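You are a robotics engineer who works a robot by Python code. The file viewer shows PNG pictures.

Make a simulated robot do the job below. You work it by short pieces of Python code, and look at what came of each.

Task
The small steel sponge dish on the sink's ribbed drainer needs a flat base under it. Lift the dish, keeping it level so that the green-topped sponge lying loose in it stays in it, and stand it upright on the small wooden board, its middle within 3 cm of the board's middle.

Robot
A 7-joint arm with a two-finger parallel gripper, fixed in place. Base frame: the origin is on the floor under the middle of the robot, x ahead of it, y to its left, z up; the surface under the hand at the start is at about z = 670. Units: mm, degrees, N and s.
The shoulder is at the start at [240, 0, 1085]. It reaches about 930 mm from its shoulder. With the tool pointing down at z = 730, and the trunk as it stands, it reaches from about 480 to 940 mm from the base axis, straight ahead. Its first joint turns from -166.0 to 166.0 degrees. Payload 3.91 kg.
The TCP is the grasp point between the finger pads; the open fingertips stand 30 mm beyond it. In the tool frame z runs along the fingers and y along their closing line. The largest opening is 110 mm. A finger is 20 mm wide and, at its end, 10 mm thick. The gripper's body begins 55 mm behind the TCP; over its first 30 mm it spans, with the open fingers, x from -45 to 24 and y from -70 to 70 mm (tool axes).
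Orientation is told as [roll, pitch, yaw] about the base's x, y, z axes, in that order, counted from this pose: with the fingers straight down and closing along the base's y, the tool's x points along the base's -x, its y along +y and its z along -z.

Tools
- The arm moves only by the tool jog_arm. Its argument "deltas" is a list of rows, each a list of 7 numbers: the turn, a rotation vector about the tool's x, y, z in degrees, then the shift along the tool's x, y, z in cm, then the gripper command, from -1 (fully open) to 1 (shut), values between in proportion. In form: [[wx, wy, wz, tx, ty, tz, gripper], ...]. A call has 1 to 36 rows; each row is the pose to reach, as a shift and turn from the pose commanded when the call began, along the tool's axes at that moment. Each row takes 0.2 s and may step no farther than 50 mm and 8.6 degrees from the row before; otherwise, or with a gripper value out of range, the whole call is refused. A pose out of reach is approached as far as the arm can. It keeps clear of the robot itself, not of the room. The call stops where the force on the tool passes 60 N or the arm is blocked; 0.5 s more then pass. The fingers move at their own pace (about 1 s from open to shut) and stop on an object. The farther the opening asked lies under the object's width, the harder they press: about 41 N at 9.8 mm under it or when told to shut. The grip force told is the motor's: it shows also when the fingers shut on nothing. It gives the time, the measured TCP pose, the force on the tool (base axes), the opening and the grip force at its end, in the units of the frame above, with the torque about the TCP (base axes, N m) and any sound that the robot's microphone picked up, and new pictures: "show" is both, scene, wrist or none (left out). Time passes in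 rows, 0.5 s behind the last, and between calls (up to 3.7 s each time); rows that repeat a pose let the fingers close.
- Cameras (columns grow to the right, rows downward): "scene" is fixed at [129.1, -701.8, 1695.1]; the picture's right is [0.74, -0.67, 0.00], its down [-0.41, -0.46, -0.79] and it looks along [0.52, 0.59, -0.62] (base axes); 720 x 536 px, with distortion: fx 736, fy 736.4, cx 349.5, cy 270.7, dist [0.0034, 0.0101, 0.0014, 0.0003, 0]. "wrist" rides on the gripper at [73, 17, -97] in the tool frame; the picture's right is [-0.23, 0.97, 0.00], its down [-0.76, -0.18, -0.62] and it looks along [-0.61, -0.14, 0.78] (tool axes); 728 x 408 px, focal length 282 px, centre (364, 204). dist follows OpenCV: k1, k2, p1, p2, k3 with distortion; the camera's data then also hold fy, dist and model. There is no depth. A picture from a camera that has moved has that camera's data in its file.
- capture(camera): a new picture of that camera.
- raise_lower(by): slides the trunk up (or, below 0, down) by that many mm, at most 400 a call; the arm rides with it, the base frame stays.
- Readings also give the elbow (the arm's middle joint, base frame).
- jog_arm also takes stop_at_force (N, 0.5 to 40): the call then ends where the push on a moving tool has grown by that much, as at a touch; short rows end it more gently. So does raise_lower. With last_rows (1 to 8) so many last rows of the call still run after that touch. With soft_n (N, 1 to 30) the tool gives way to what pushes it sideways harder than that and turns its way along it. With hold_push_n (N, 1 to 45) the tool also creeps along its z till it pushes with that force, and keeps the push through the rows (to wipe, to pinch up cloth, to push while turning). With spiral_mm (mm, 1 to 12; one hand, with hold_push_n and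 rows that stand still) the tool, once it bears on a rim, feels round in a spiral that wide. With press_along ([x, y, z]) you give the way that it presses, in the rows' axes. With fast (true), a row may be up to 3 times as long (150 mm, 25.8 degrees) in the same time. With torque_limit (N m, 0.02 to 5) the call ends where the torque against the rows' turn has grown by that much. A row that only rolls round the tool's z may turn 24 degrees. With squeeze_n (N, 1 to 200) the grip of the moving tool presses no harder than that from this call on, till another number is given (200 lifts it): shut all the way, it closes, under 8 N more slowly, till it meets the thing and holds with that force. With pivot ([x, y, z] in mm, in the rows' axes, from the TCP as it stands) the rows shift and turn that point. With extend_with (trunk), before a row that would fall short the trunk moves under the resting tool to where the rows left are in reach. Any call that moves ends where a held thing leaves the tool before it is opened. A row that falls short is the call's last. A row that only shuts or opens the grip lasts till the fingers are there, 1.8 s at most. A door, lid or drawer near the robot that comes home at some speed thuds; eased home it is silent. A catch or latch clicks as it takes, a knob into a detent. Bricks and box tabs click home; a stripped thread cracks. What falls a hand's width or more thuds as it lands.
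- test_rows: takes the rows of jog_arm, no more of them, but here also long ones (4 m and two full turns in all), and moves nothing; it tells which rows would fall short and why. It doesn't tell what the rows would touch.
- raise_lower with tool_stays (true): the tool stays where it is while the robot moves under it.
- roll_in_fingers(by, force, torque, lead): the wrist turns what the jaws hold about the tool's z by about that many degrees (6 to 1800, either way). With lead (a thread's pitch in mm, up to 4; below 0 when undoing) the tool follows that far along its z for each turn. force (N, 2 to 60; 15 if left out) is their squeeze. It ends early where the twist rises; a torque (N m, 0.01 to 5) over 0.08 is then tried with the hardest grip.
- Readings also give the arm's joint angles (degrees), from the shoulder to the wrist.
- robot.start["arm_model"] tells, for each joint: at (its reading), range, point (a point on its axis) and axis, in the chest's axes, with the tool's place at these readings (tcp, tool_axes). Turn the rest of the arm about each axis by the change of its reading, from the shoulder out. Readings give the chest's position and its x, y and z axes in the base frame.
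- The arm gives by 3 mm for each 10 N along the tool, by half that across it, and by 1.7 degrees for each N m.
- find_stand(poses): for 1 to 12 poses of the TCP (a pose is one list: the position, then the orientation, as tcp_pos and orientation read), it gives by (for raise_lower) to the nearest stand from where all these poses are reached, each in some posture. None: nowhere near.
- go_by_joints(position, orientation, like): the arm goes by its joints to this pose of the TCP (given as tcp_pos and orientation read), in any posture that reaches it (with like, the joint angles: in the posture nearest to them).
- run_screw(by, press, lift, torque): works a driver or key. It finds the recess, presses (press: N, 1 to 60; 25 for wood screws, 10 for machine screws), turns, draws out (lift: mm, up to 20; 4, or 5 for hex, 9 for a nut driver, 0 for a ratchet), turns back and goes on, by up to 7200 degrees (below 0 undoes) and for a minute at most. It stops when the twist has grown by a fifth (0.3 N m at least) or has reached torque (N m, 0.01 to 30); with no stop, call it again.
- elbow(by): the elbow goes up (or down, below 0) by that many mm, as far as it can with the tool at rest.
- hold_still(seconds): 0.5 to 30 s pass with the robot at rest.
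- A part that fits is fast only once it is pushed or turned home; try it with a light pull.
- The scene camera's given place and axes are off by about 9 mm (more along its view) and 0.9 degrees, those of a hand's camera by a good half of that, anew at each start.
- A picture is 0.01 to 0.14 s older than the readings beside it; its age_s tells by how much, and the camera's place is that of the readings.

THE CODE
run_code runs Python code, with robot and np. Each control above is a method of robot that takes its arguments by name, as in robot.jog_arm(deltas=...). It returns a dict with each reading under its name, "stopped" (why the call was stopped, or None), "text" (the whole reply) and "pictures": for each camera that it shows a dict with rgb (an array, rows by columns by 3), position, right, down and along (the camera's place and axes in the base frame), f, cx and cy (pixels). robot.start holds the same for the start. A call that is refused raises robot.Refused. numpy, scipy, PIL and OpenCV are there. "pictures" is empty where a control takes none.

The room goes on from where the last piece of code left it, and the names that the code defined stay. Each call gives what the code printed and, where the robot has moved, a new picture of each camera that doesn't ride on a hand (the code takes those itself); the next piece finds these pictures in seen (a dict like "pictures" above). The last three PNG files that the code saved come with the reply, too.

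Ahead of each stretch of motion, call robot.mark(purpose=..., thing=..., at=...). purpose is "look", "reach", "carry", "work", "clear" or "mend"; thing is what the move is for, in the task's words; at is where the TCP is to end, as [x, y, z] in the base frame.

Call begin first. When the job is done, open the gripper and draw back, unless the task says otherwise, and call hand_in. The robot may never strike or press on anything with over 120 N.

Request:
begin()

```text
The code runs in /workdir/runs/start0.
time: 0.0
tcp_pos: [616.4, 254.3, 1151.7]
orientation: [0.1, 0.0, 0.0]
wrist_force: [-0.3, -0.9, 0.2]
moment: [-0.03, 0.01, 0.0]
grip_width: 110.0
grip_force: 0.0
joint angles: [20.1, 112.3, -67.8, 97.3, -63.8, 107.3, -94.3]
elbow: [557.0, -80.5, 1232.6]
trunk travel left (down, up): [-600.0, 82.0]
chest position: [139.5, -0.3, 1085.4]
chest axes: [[1.0, 0.0, 0.0], [0.0, 1.0, 0.0], [0.0, 0.0, 1.0]]
at 0 s; pictures: scene
```

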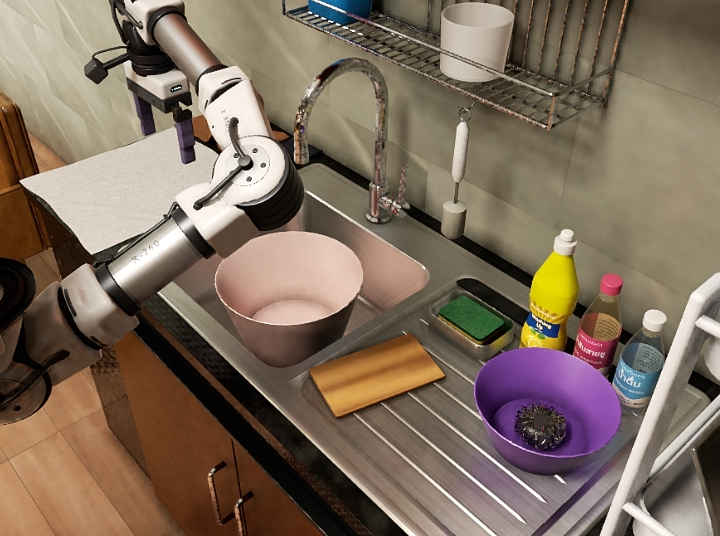

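```python
from PIL import Image
import cv2
print(robot.start.keys())
print({k:v for k,v in robot.start.items() if k not in('pictures','text')})
s=robot.capture(camera='scene')['pictures']['scene']
w=robot.capture(camera='wrist')['pictures']['wrist']
print({k:v for k,v in s.items() if k!='rgb'})
print({k:v for k,v in w.items() if k!='rgb'})
S0=s;W0=w
def crop(p,x0,y0,x1,y1,k,name):
    im=Image.fromarray(p['rgb'][y0:y1,x0:x1]).resize(((x1-x0)*k,(y1-y0)*k),Image.BICUBIC); im.save(name)
crop(s,400,255,560,385,7,'a.png')
crop(s,280,200,680,500,3,'b.png')
crop(w,0,0,728,408,2,'c.png')
```

```text
dict_keys(['stopped', 'text', 'time', 'tcp_pos', 'orientation', 'wrist_force', 'moment', 'grip_width', 'grip_force', 'joint angles', 'elbow', 'trunk travel left (down, up)', 'chest position', 'chest axes', 'pictures', 'arm_model'])
{'stopped': None, 'time': 0.0, 'tcp_pos': [616.4, 254.3, 1151.7], 'orientation': [0.1, 0.0, 0.0], 'wrist_force': [-0.3, -0.9, 0.2], 'moment': [-0.03, 0.01, 0.0], 'grip_width': 110.0, 'grip_force': 0.0, 'joint angles': [20.1, 112.3, -67.8, 97.3, -63.8, 107.3, -94.3], 'elbow': [557.0, -80.5, 1232.6], 'trunk travel left (down, up)': [-600.0, 82.0], 'chest position': [139.5, -0.3, 1085.4], 'chest axes': [[1.0, 0.0, 0.0], [0.0, 1.0, 0.0], [0.0, 0.0, 1.0]], 'arm_model': {'at': [20.05, 112.33, -67.85, 97.29, -63.81, 107.29, -94.3], 'range': [[-164.0, 164.0], [-66.0, 124.0], [-147.0, 147.0], [2.0, 147.0], [-164.0, 164.0], [-115.0, 115.0], [-172.0, 172.0]], 'point': [[100.0, 0.0, 100.0], [100.0, 0.0, 0.0], [193.8, -34.3, 41.0], [419.3, -81.7, 149.1], [458.7, 20.9, 198.3], [476.1, 254.0, 271.1], [476.1, 254.0, 201.1]], 'axis': [[0.0, 0.0, -1.0], [-0.3429, -0.9394, 0.0], [0.8689, -0.3171, 0.38], [-0.4599, -0.2335, 0.8567], [0.0712, 0.952, 0.2977], [-0.9972, 0.0745,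 0.0001], [-0.0001, 0.0005, -1.0]], 'slides': [False, False, False, False, False, False, False], 'tcp': [476.1, 254.1, 66.1], 'tool_axes': [[-1.0, -0.0004, 0.0001], [-0.0004, 1.0, 0.0005], [-0.0001, 0.0005, -1.0]]}}
{'position': array([ 129.1, -701.8, 1695.1]), 'right': array([ 0.745 , -0.6671,  0.    ]), 'down': array([-0.4118, -0.4599, -0.7867]), 'along': array([ 0.5248,  0.5861, -0.6174]), 'f': 736.0, 'cx': 349.5, 'cy': 270.7, 'fy': 736.4, 'dist': array([0.0034, 0.0101, 0.0014, 0.0003, 0.    ]), 'model': 'radial', 'age_s': 0.07}
{'position': array([ 542.8,  271.4, 1248.4]), 'right': array([0.226 , 0.9741, 0.0012]), 'down': array([ 0.7615, -0.1774,  0.6233]), 'along': array([ 0.6075, -0.14  , -0.7819]), 'f': 282.1, 'cx': 364.0, 'cy': 204.0, 'age_s': 0.02}
at 0 s; pictures: a.png, b.png, c.png
```

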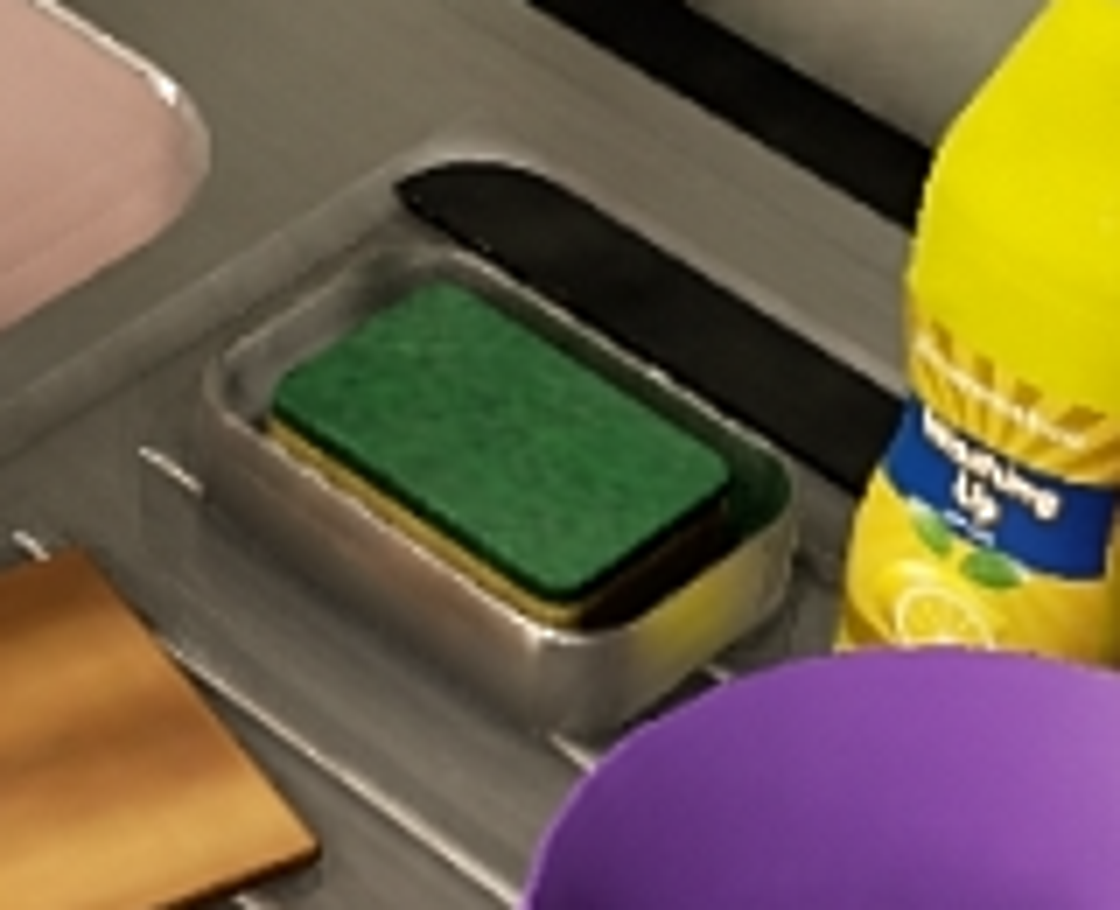

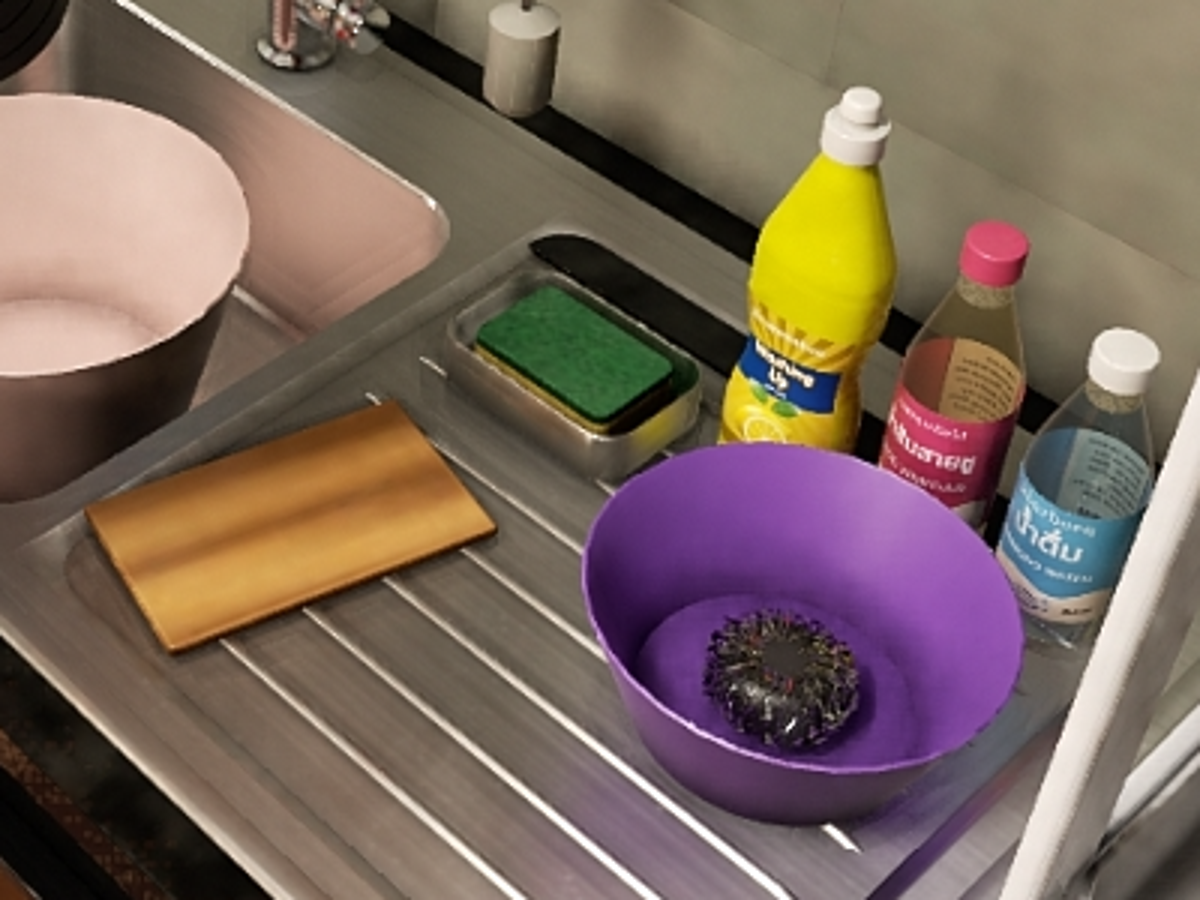

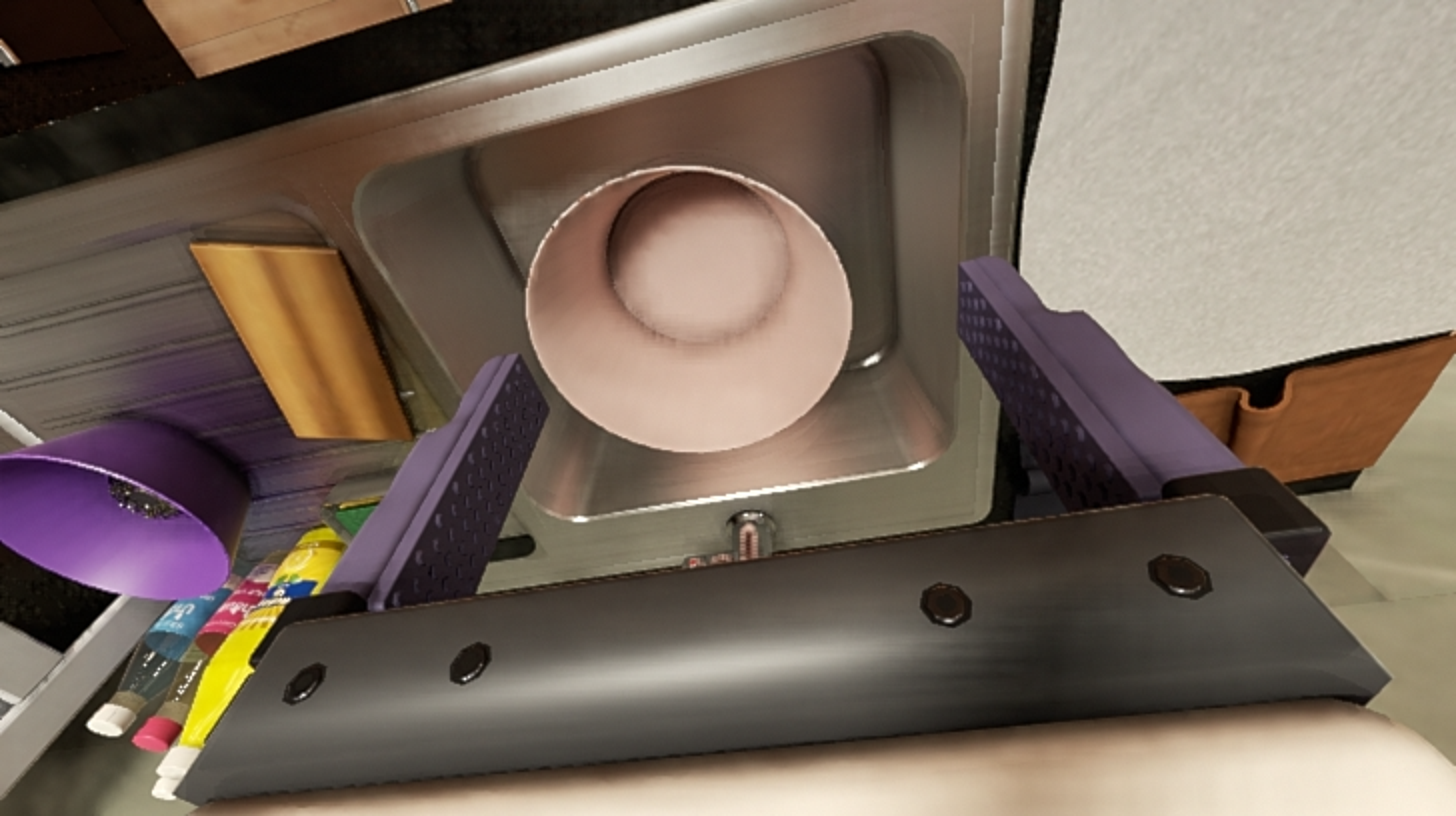

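```python
def ray(p,u,v):
    if 'dist' in p:
        K=np.array([[p['f'],0,p['cx']],[0,p.get('fy',p['f']),p['cy']],[0,0,1]])
        x,y=cv2.undistortPoints(np.array([[[u,v]]],float),K,np.array(p['dist'],float))[0,0]
    else:
        x=(u-p['cx'])/p['f'];y=(v-p['cy'])/p['f']
    d=np.array(p['along'])+x*np.array(p['right'])+y*np.array(p['down'])
    return np.array(p['position'],float),d/np.linalg.norm(d)
def onz(p,u,v,z):
    o,d=ray(p,u,v);return o+d*(z-o[2])/d[2]
def tri(*obs):
    A=np.zeros((3,3));b=np.zeros(3);rs=[]
    for p,u,v in obs:
        o,d=ray(p,u,v);M=np.eye(3)-np.outer(d,d);A+=M;b+=M@o;rs.append((o,M))
    X=np.linalg.solve(A,b);return X,[round(float(np.linalg.norm(M@(X-o))),1) for o,M in rs]
def proj(p,X):
    d=np.array(X,float)-p['position'];z=d@p['along'];x=d@p['right']/z;y=d@p['down']/z
    if 'dist' in p:
        k1,k2,p1,p2,k3=p['dist'];r2=x*x+y*y;g=1+k1*r2+k2*r2*r2+k3*r2**3
        x,y=x*g+2*p1*x*y+p2*(r2+2*x*x),y*g+p1*(r2+2*y*y)+2*p2*x*y
    return np.array([p['cx']+p['f']*x,p['cy']+p.get('fy',p['f'])*y])
np.set_printoptions(precision=1,suppress=True)
sc=[(308,369.7),(410.7,333),(445.3,375.7),(336.3,416.3)]
wc=[(168,124.5),(206,218),(148.5,218),(94.5,121)]
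for a,b in zip(sc,wc): print(tri((S0,*a),(W0,*b)))
print('caps')
print(tri((S0,280+861/3,200+100/3),(W0,165/2,790/2)))
print(tri((S0,280+995/3,200+240/3),(W0,152/2,738/2)))
print(tri((S0,280+1125/3,200+348/3),(W0,108/2,722/2)))
print('tap base',tri((S0,378,216),(W0,751/2,527/2)))
crop(W0,60,90,300,330,5,'a.png')
crop(S0,290,310,470,430,6,'b.png')
crop(S0,0,0,720,536,2,'c.png')
```

```text
(array([635.2, -44.5, 850. ]), [5.7, 5.7])
(array([813.7, -93.9, 851.1]), [2.7, 2.7])
(array([ 787.4, -197.9,  850.1]), [4.9, 4.9])
(array([ 606.5, -146.2,  848.9]), [5.8, 5.8])
caps
(array([ 934.9, -268. , 1089.3]), [1.4, 1.4])
(array([ 950.2, -343.1, 1040. ]), [0.9, 0.9])
(array([ 952.6, -415.2, 1018.7]), [1.2, 1.2])
tap base (array([1005.7,  189.1,  858.9]), [1.7, 1.7])
at 0 s; pictures: a.png, b.png, c.png
```

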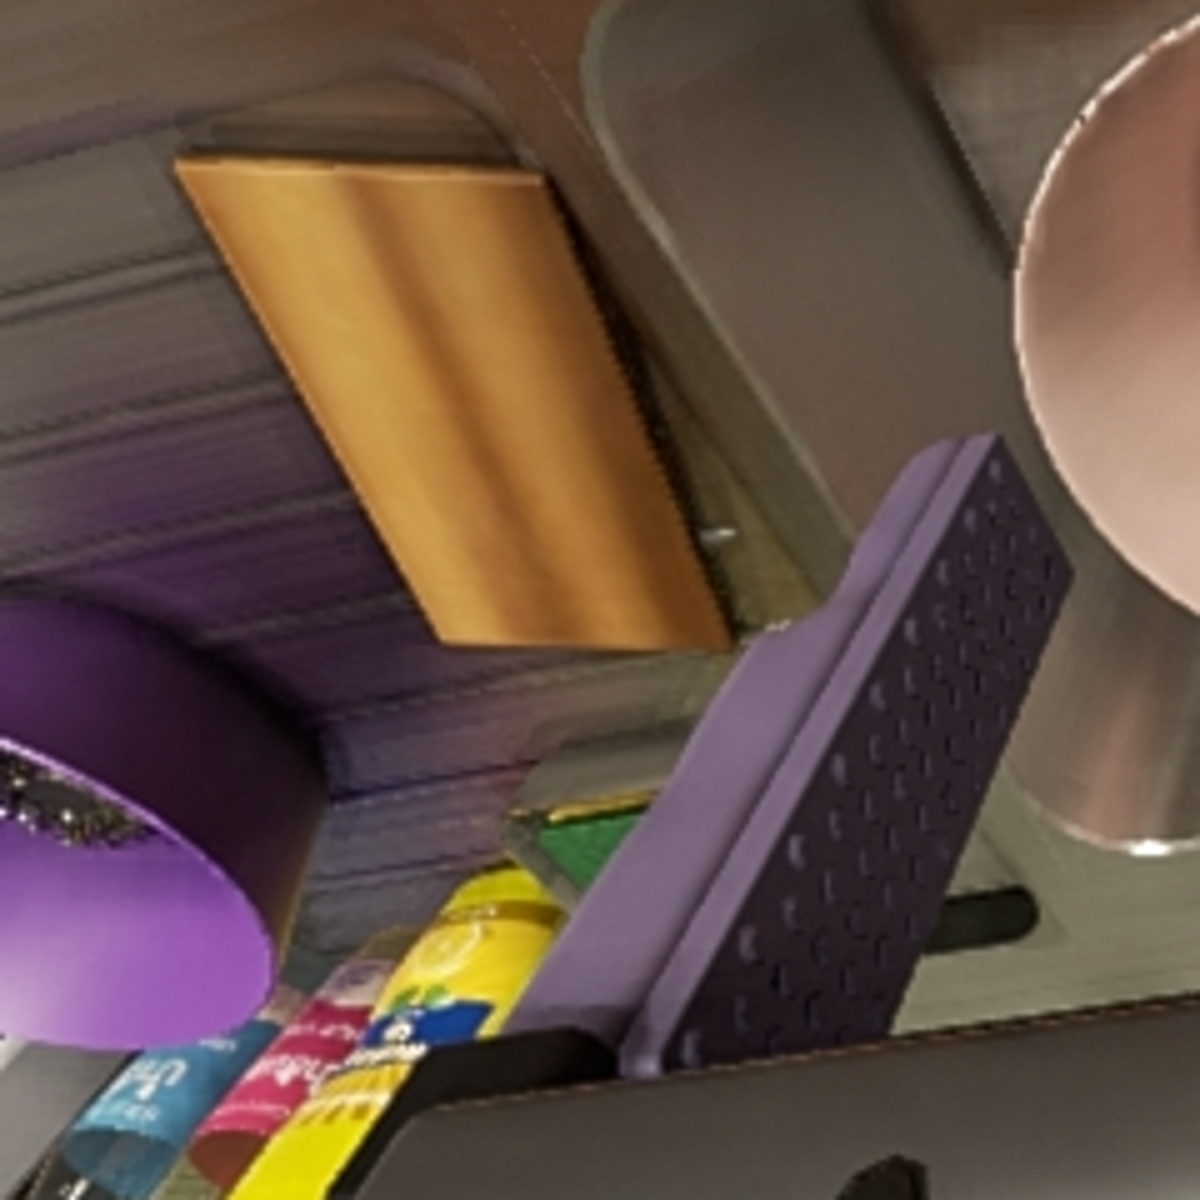

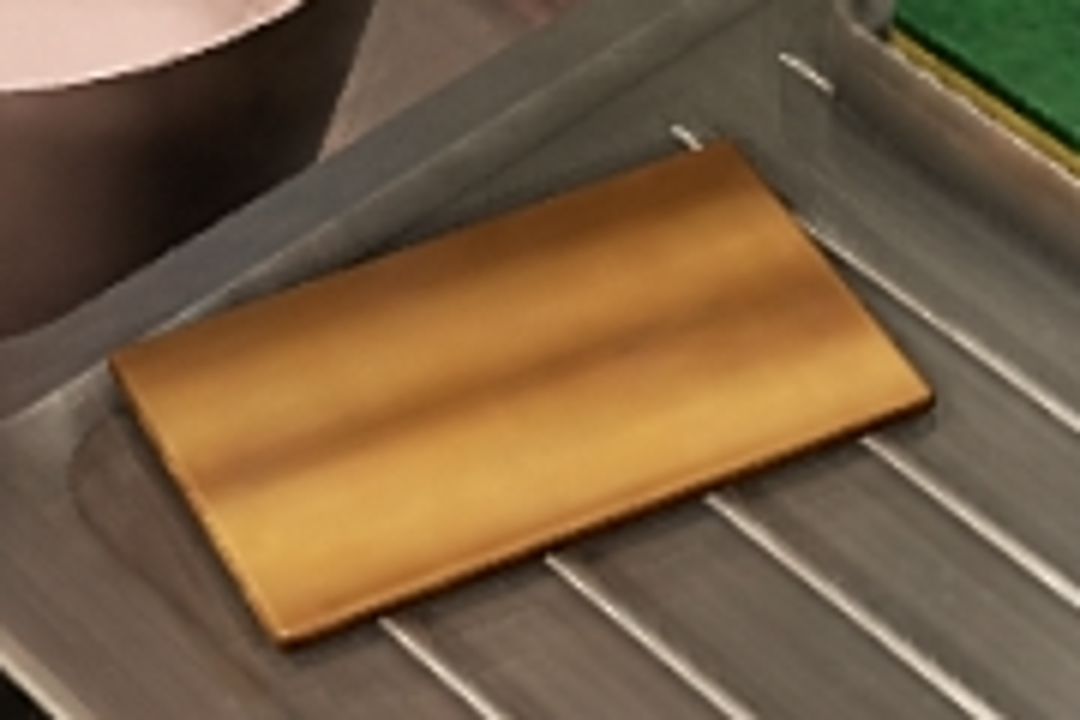

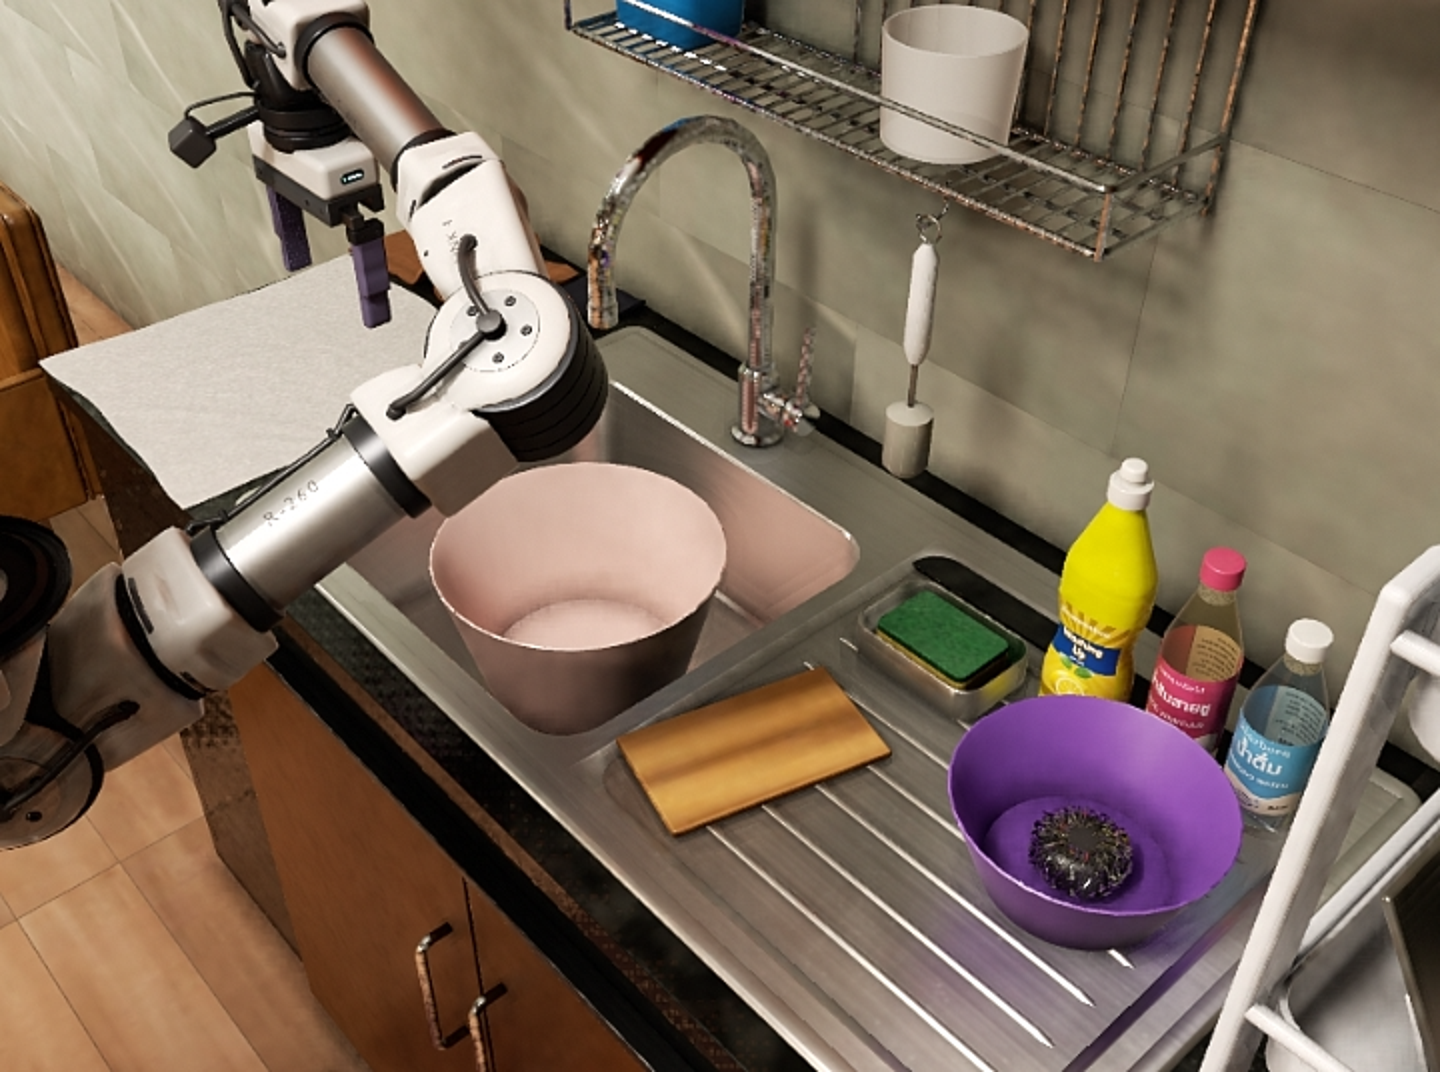

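```python
def a7(u,v): return (400+(u+.5)/7-.5,255+(v+.5)/7-.5)
def w5(u,v): return (60+(u+.5)/5-.5,90+(v+.5)/5-.5)
print('sponge corner',tri((S0,*a7(562,597)),(W0,*w5(538,830))))
print('rim corner',tri((S0,*a7(565,640)),(W0,*w5(510,818))))
for z in (870,880,890):
    print(z)
    for n,uv in dict(rimNL=(205,385),rimFL=(410,240),rimFR=(795,470),rimNR=(565,640),n1=(235,425),n2=(525,625),f1=(470,255),f2=(760,435),l1=(235,345),l2=(360,255),r1=(630,628),r2=(775,525)).items(): print('  ',n,onz(S0,*a7(*uv),z))
    for n,uv in dict(sNL=(268,392),sFL=(440,275),sFR=(735,470),sNR=(562,600)).items(): print('  ',n,onz(S0,*a7(*uv),z))
print('bottom',onz(S0,*a7(560,738),843))
# purple bowl rim
pts=[(474,385),(490,358),(525,347),(570,355),(608,380),(621,415),(605,445),(560,457),(515,447),(483,417)]
for z in (920,940,960):
    P=np.array([onz(S0,*q,z) for q in pts])[:,:2]
    c=np.linalg.lstsq(np.c_[2*P,np.ones(len(P))],(P**2).sum(1),rcond=None)[0];print(z,c[:2],np.sqrt(c[2]+c[:2]@c[:2]))
# shelf
for x in (900,920,940,960):
    o,d=ray(S0,550,129);print('shelf corner',o+d*(x-o[0])/d[0])
for x in (1030,1050,1070):
    o,d=ray(S0,604,105);print('shelf back corner',o+d*(x-o[0])/d[0])
    o,d=ray(S0,453,235);print('brush bottom',o+d*(x-60-o[0])/d[0])
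print('wall foot',onz(S0,490,264,848),onz(S0,400,205,848))
```

```text
sponge corner (array([ 864.7, -197.9,  877.7]), [3.5, 3.5])
rim corner (array([ 857.1, -206.1,  875.6]), [4.2, 4.2])
870
   rimNL [859.6 -88.3 870. ]
   rimFL [938.4 -84.6 870. ]
   rimFR [ 942.  -203.1  870. ]
   rimNR [ 856.4 -204.4  870. ]
   n1 [ 854.3 -103.2  870. ]
   n2 [ 853.3 -195.   870. ]
   f1 [945.2 -98.5 870. ]
   f2 [ 945.7 -189.6  870. ]
   l1 [876. -83. 870.]
   l2 [924.7 -80.2 870. ]
   r1 [ 870.6 -211.8  870. ]
   r2 [ 923.1 -212.   870. ]
   sNL [ 869.1 -100.2  870. ]
   sFL [933.7 -98.7 870. ]
   sFR [ 931.3 -193.6  870. ]
   sNR [ 866.1 -195.3  870. ]
880
   rimNL [850.8 -95.7 880. ]
   rimFL [928.6 -92.1 880. ]
   rimFR [ 932.1 -209.1  880. ]
   rimNR [ 847.6 -210.4  880. ]
   n1 [ 845.6 -110.4  880. ]
   n2 [ 844.6 -201.2  880. ]
   f1 [ 935.3 -105.9  880. ]
   f2 [ 935.8 -195.8  880. ]
   l1 [866.9 -90.5 880. ]
   l2 [915.  -87.7 880. ]
   r1 [ 861.6 -217.7  880. ]
   r2 [ 913.5 -218.   880. ]
   sNL [ 860.2 -107.5  880. ]
   sFL [ 923.9 -106.   880. ]
   sFR [ 921.6 -199.7  880. ]
   sNR [ 857.2 -201.4  880. ]
890
   rimNL [ 841.9 -103.2  890. ]
   rimFL [918.8 -99.5 890. ]
   rimFR [ 922.3 -215.2  890. ]
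   rimNR [ 838.8 -216.4  890. ]
   n1 [ 836.8 -117.7  890. ]
   n2 [ 835.8 -207.3  890. ]
   f1 [ 925.4 -113.2  890. ]
   f2 [ 925.9 -202.1  890. ]
   l1 [857.9 -98.  890. ]
   l2 [905.4 -95.2 890. ]
   r1 [ 852.6 -223.6  890. ]
   r2 [ 903.9 -223.9  890. ]
   sNL [ 851.2 -114.8  890. ]
   sFL [ 914.2 -113.3  890. ]
   sFR [ 911.9 -205.9  890. ]
   sNR [ 848.2 -207.5  890. ]
bottom [ 854.2 -208.5  843. ]
920 [ 800.8 -363.1] 101.19550821985271
940 [ 783.4 -371.9] 98.58434815741236
960 [ 766.1 -380.6] 95.97318809497352
shelf corner [ 900.  -230.9 1250. ]
shelf corner [ 920.  -218.7 1238.5]
shelf corner [ 940.  -206.4 1226.9]
shelf corner [ 960.  -194.2 1215.4]
shelf back corner [1030.  -229.1 1241.8]
brush bottom [970.  -35.6 945.2]
shelf back corner [1050.  -218.6 1231.7]
brush bottom [990.  -19.7 927.4]
shelf back corner [1070.  -208.1 1221.7]
brush bottom [1010.    -3.9  909.5]
wall foot [1060.2  -59.1  848. ] [1077.6  198.2  848. ]
at 0 s; pictures: none, as the robot has not moved
```

```python
from scipy.spatial.transform import Rotation as Rot, Slerp
R0=np.diag([-1.,1,-1])
def Rof(o): return Rot.from_euler('xyz',o,degrees=True).as_matrix()@R0
cmd=dict(p=np.array(robot.start['tcp_pos'],float),R=Rof(robot.start['orientation']))
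def rows_for(poses,base=None):
    base=base or cmd
    out=[]
    for p,R,g in poses:
        w=Rot.from_matrix(base['R'].T@R).as_rotvec(degrees=True)
        t=base['R'].T@(np.array(p,float)-base['p'])/10
        out.append([*map(float,w),*map(float,t),float(g)])
    return out
def ease(n):
    t=np.arange(1,n+1)/n; return t*t*(3-2*t)
def bez(P,s):
    P=[np.array(q,float) for q in P]
    while len(P)>1: P=[a*(1-s)+b*s for a,b in zip(P[:-1],P[1:])]
    return P[0]
path1=[(bez([cmd['p'],(680,60,1120),(790,-140,1020),(865,-148,955)],s),Rof([0,0,-90*s]),-1) for s in ease(20)]
rows1=rows_for(path1)
print(np.linalg.norm(np.diff([cmd['p']]+[p for p,_,_ in path1],axis=0),axis=1))
print(robot.test_rows(deltas=rows1)['text'])
print(robot.test_rows(deltas=rows_for(path1+[((893,-150,930),Rof([0,0,-90]),-1),((893,-150,880),Rof([0,0,-90]),-1),((893,-150,920),Rof([0,0,-90]),-1),((710,-120,920),Rof([0,0,-15]),-1),((710,-120,885),Rof([0,0,-15]),-1)]))['text'])
# brush hook and rack
for z in (1215,1227): print('hook',onz(S0,472,101,z))
# rack post: plane from wrist picture cut with the scene rays
o,d1=ray(W0,2,378);_,d2=ray(W0,68,303);n=np.cross(d1,d2)
for uv in ((612,530),(660,410),(703,295)):
    os_,d=ray(S0,*uv);print('rack',os_+d*((o-os_)@n)/(d@n))
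for y in (170,189,210):
    o,d=ray(S0,301,163);print('spout',o+d*(y-o[1])/d[1])
```

```text
[ 4.5 12.9 20.6 27.3 33.2 38.  41.5 43.7 44.4 43.7 41.5 38.2 33.9 29.1
 24.1 19.2 14.7 10.4  6.3  2.2]
every row is in reach
every row is in reach
hook [ 948.1  -61.9 1215. ]
hook [ 927.7  -77.9 1227. ]
rack [ 922.8 -471.2  596.2]
rack [ 929.5 -471.9  889.6]
rack [ 932.7 -469.3 1100.1]
spout [ 799.1  170.  1067.2]
spout [ 813.7  189.  1053.5]
spout [ 829.8  210.  1038.4]
at 0 s; pictures: scene
```

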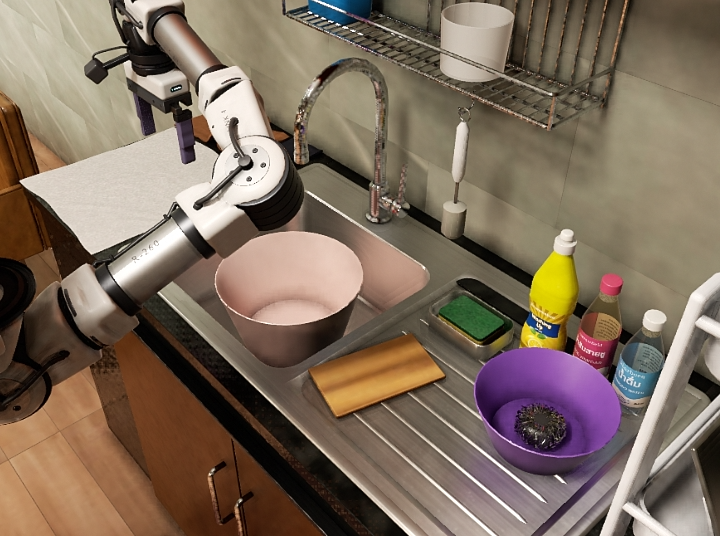

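```python
ims=[robot.capture(camera='scene')['pictures']['scene']['rgb'].astype(float) for _ in range(6)]
S0a=dict(S0);S0a['rgb']=np.mean(ims,0).round().astype(np.uint8)
crop(S0a,420,60,540,250,6,'a.png')
crop(S0a,60,0,240,180,6,'b.png')
crop(S0a,490,215,640,375,6,'c.png')
```

```text
at 0 s; pictures: a.png, b.png, c.png
```

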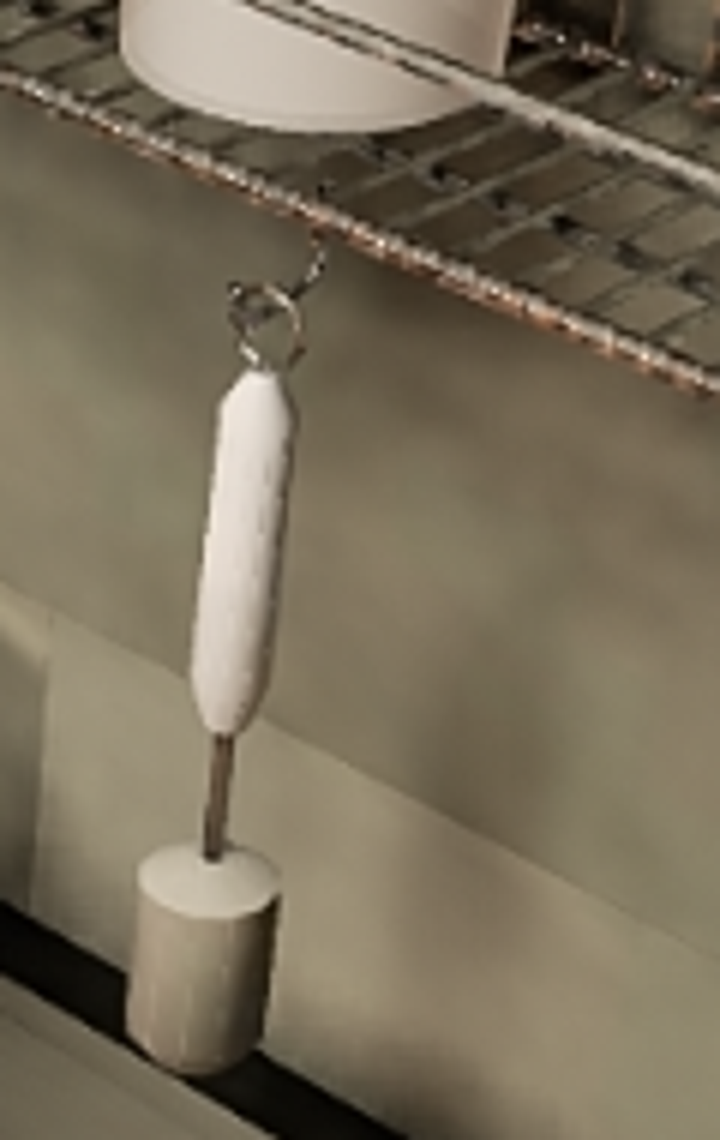

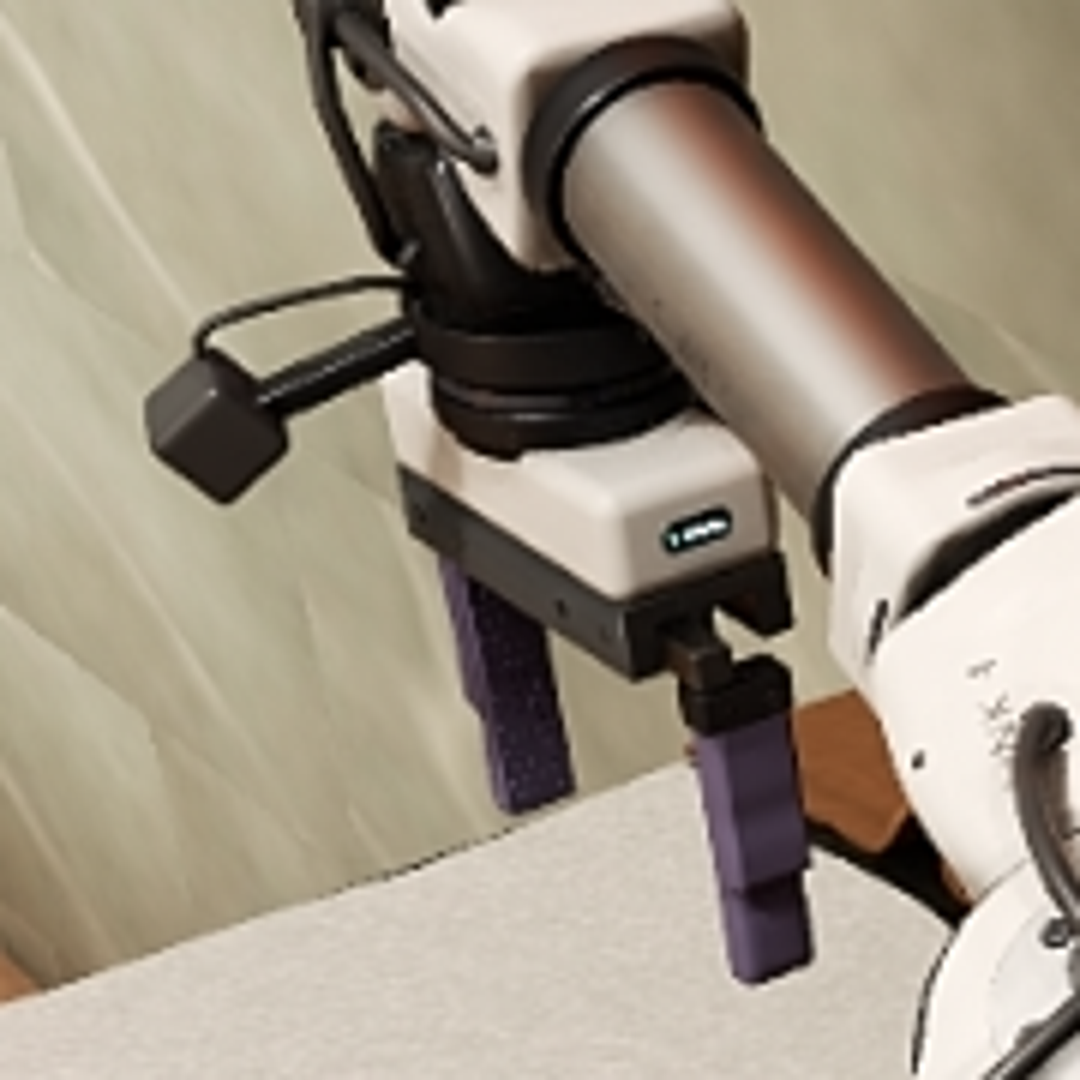

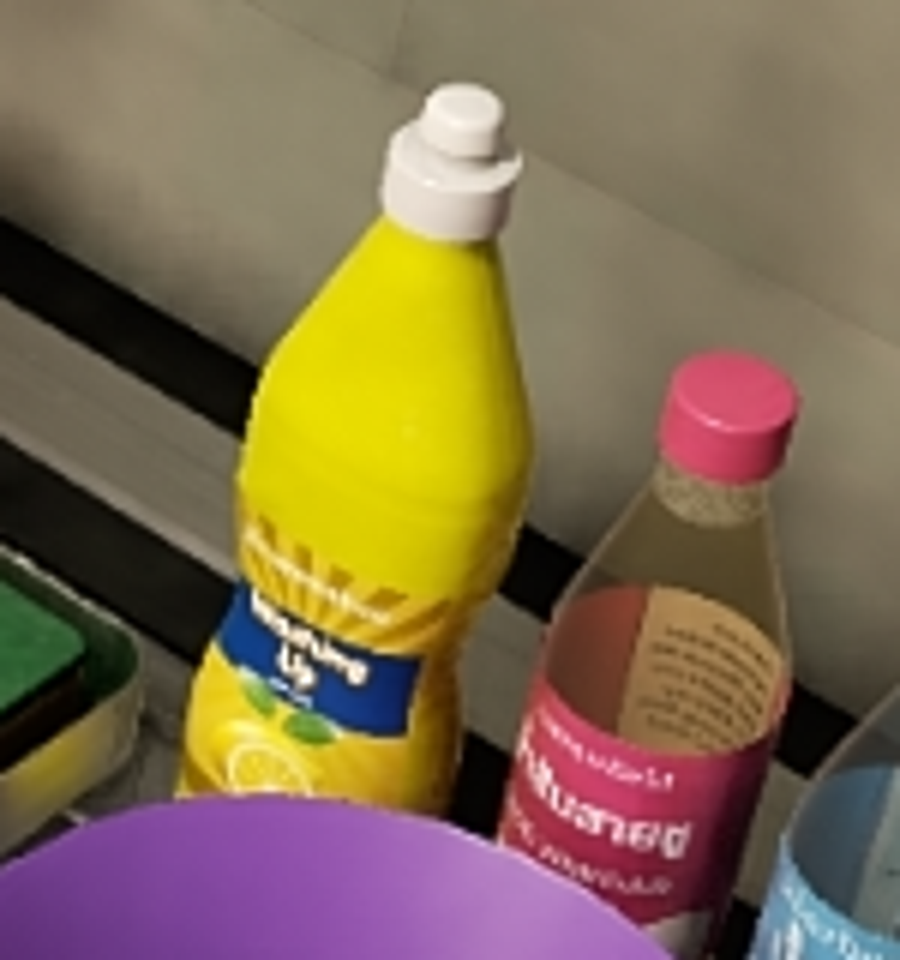

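```python
Rs=Rof(robot.start['orientation']);ps=np.array(robot.start['tcp_pos'])
camT={k:Rs.T@np.array(W0[k]) for k in('right','down','along')};camT['position']=Rs.T@(W0['position']-ps)
def wcam(p,R):
    c={k:R@camT[k] for k in('right','down','along')};c['position']=np.array(p)+R@camT['position'];c.update(f=W0['f'],cx=364,cy=204);return c
o,d=ray(S0,453.5,231)
H=[o+d*(x-o[0])/d[0] for x in(935,985,1035)];print(H)
for p,yaw in [((700,40,1100),-40),((720,0,1080),-60),((740,-40,1050),-70),((760,-80,1020),-80),((760,-100,1000),-90),((780,-110,980),-90),((800,-120,970),-90),((780,-60,1050),-90),((800,-40,1060),-90)]:
    c=wcam(p,Rof([0,0,yaw]))
    print(p,yaw,'brush',[proj(c,h).round() for h in H],'dish',proj(c,(893,-150,877)).round(),'board',proj(c,(710,-120,850)).round(),'bottle',proj(c,(935,-268,980)).round())
# camera box and fingertips as the scene camera should see them
for n,t in dict(cam=camT['position'],tipA=(0,60,30),tipB=(0,-60,30)).items(): print(n,proj(S0,ps+Rs@np.array(t)))
print('seen tips',60+537/6,800/6,60+775/6,968/6,'cam box',60+217/6,427/6)
```

```text
[array([935. , -63.5, 984.7]), array([985. , -23.9, 940.6]), array([1035. ,   15.7,  896.6])]
(700, 40, 1100) -40 brush [array([465., 286.]), array([502., 258.]), array([534., 234.])] dish [388. 246.] board [302. 167.] bottle [366. 344.]
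(720, 0, 1080) -60 brush [array([557., 241.]), array([601., 195.]), array([639., 154.])] dish [449. 221.] board [330. 161.] bottle [454. 335.]
(740, -40, 1050) -70 brush [array([629., 197.]), array([683., 128.]), array([731.,  67.])] dish [480. 196.] board [330. 146.] bottle [504. 331.]
(760, -80, 1020) -80 brush [array([730., 113.]), array([804.,  -2.]), array([ 870., -104.])] dish [505. 161.] board [316. 130.] bottle [560. 325.]
(760, -100, 1000) -90 brush [array([885., -19.]), array([ 989., -217.]), array([1086., -401.])] dish [536. 127.] board [316. 127.] bottle [636. 313.]
(780, -110, 980) -90 brush [array([939., -46.]), array([1068., -294.]), array([1186., -521.])] dish [523. 131.] board [287. 131.] bottle [631. 336.]
(800, -120, 970) -90 brush [array([943., -83.]), array([1095., -375.]), array([1232., -636.])] dish [501. 130.] board [256. 130.] bottle [614. 347.]
(780, -60, 1050) -90 brush [array([642.,  82.]), array([707., -35.]), array([ 770., -146.])] dish [488. 146.] board [317. 145.] bottle [562. 290.]
(800, -40, 1060) -90 brush [array([582., 118.]), array([641.,  15.]), array([697., -84.])] dish [466. 162.] board [308. 159.] bottle [533. 295.]
cam [113.5  86.3]
tipA [157.3 138.3]
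tipB [197.3 165.9]
seen tips 149.5 133.33333333333334 189.16666666666666 161.33333333333334 cam box 96.16666666666666 71.16666666666667
at 0 s; pictures: none, as the robot has not moved
```

```python
def run(path,**kw):
    r=robot.jog_arm(deltas=rows_for(path),**kw)
    if r['stopped'] is None:
        cmd['p']=np.array(path[-1][0],float);cmd['R']=path[-1][1]
    else:
        cmd['p']=np.array(r['tcp_pos'],float);cmd['R']=Rof(r['orientation'])
    print(r['text']);return r
goal=(785,-45,1055)
path1=[(bez([cmd['p'],(700,90,1125),goal],s),Rof([0,0,-78*s]),-1) for s in ease(15)]
print(robot.test_rows(deltas=rows_for(path1))['text'])
robot.mark(purpose='reach',thing='steel sponge dish',at=list(goal))
r=run(path1,show='both')
W1=robot.capture(camera='wrist')['pictures']['wrist'];S1=r['pictures']['scene'];r1=r
crop(W1,0,0,728,408,2,'a.png')
```

```text
every row is in reach
time: 3.5
tcp_pos: [785.4, -44.1, 1054.3]
orientation: [-0.1, -0.1, -78.1]
wrist_force: [-0.5, 0.3, -0.3]
moment: [-0.04, -0.02, 0.01]
grip_width: 110.0
grip_force: 0.0
joint angles: [49.8, 105.2, -80.2, 86.4, -75.3, 100.5, -62.6]
elbow: [490.0, -241.2, 1184.9]
joints allow a turn about the tool's z of: [240.0, -110.0]
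trunk travel left (down, up): [-600.0, 82.0]
chest position: [139.6, -0.3, 1085.4]
chest axes: [[1.0, 0.0, -0.0002], [0.0, 1.0, 0.0], [0.0002, 0.0, 1.0]]
at 4 s; pictures: scene, a.png
```

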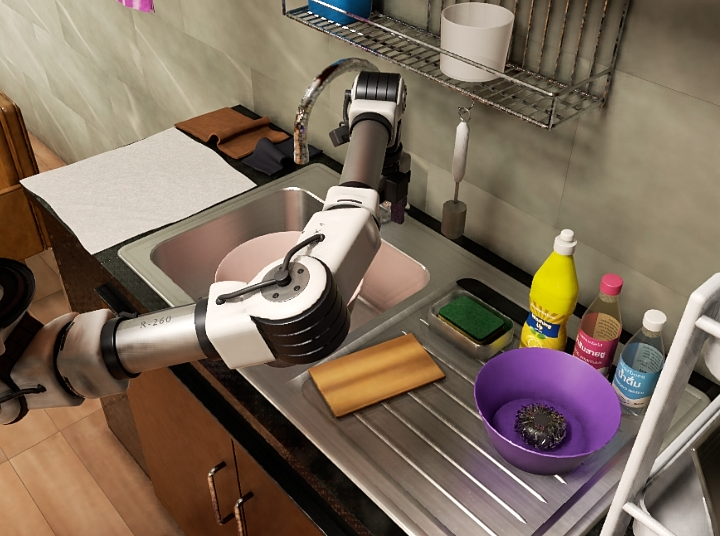

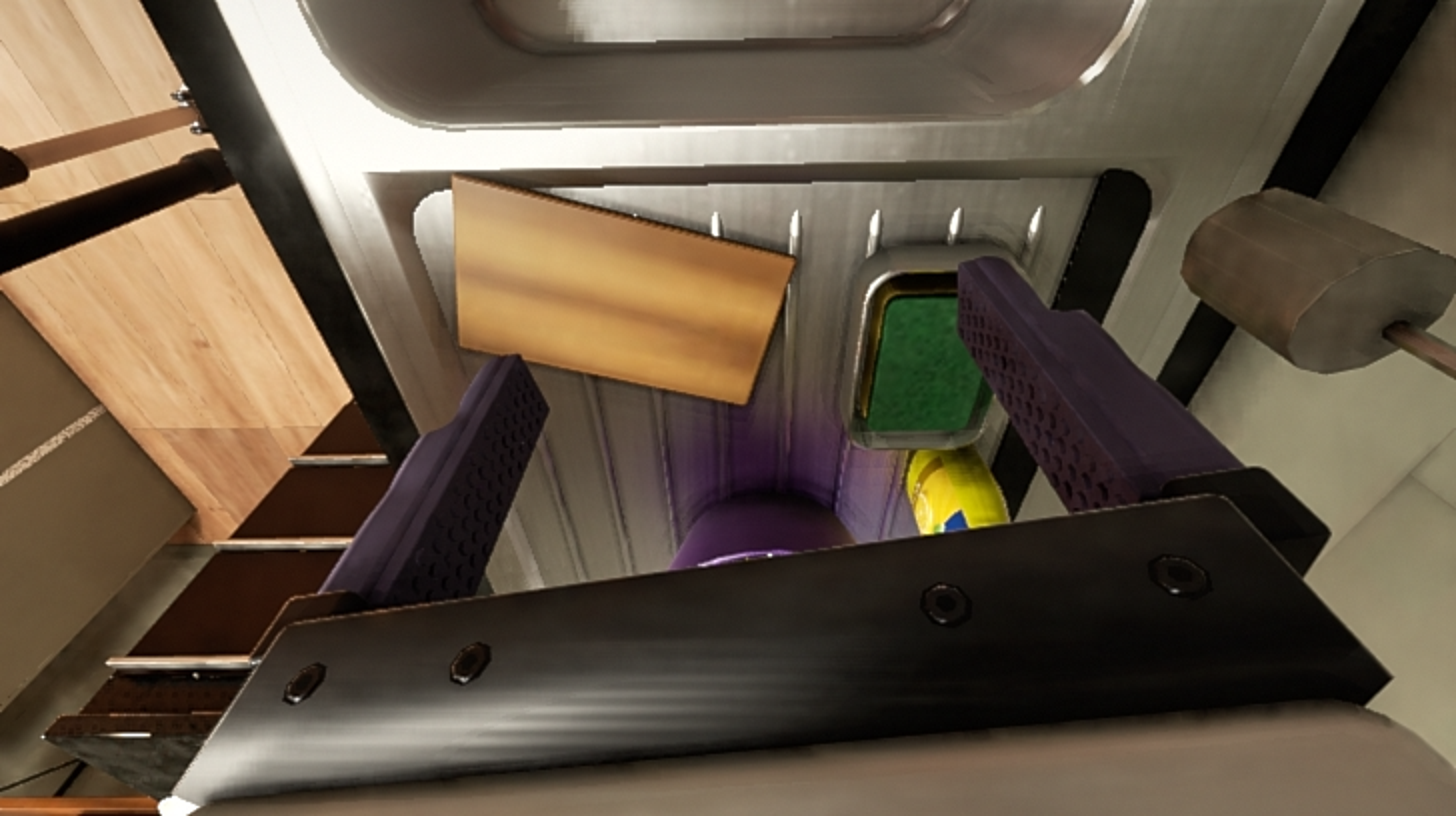

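```python
print('brush head top',tri((S0,420+211/6-.5,60+858/6-.5),(W1,1392/2-.5,331/2-.5)))
ims=[robot.capture(camera='wrist')['pictures']['wrist']['rgb'].astype(float) for _ in range(6)]
W1['rgb']=np.mean(ims,0).round().astype(np.uint8)
crop(W1,410,95,550,275,6,'a.png')
crop(W1,215,75,415,215,6,'b.png')
crop(S1,320,60,440,240,6,'c.png')
```

```text
brush head top (array([ 950.9,  -47.3, 1027.7]), [0.9, 0.9])
at 4 s; pictures: a.png, b.png, c.png
```

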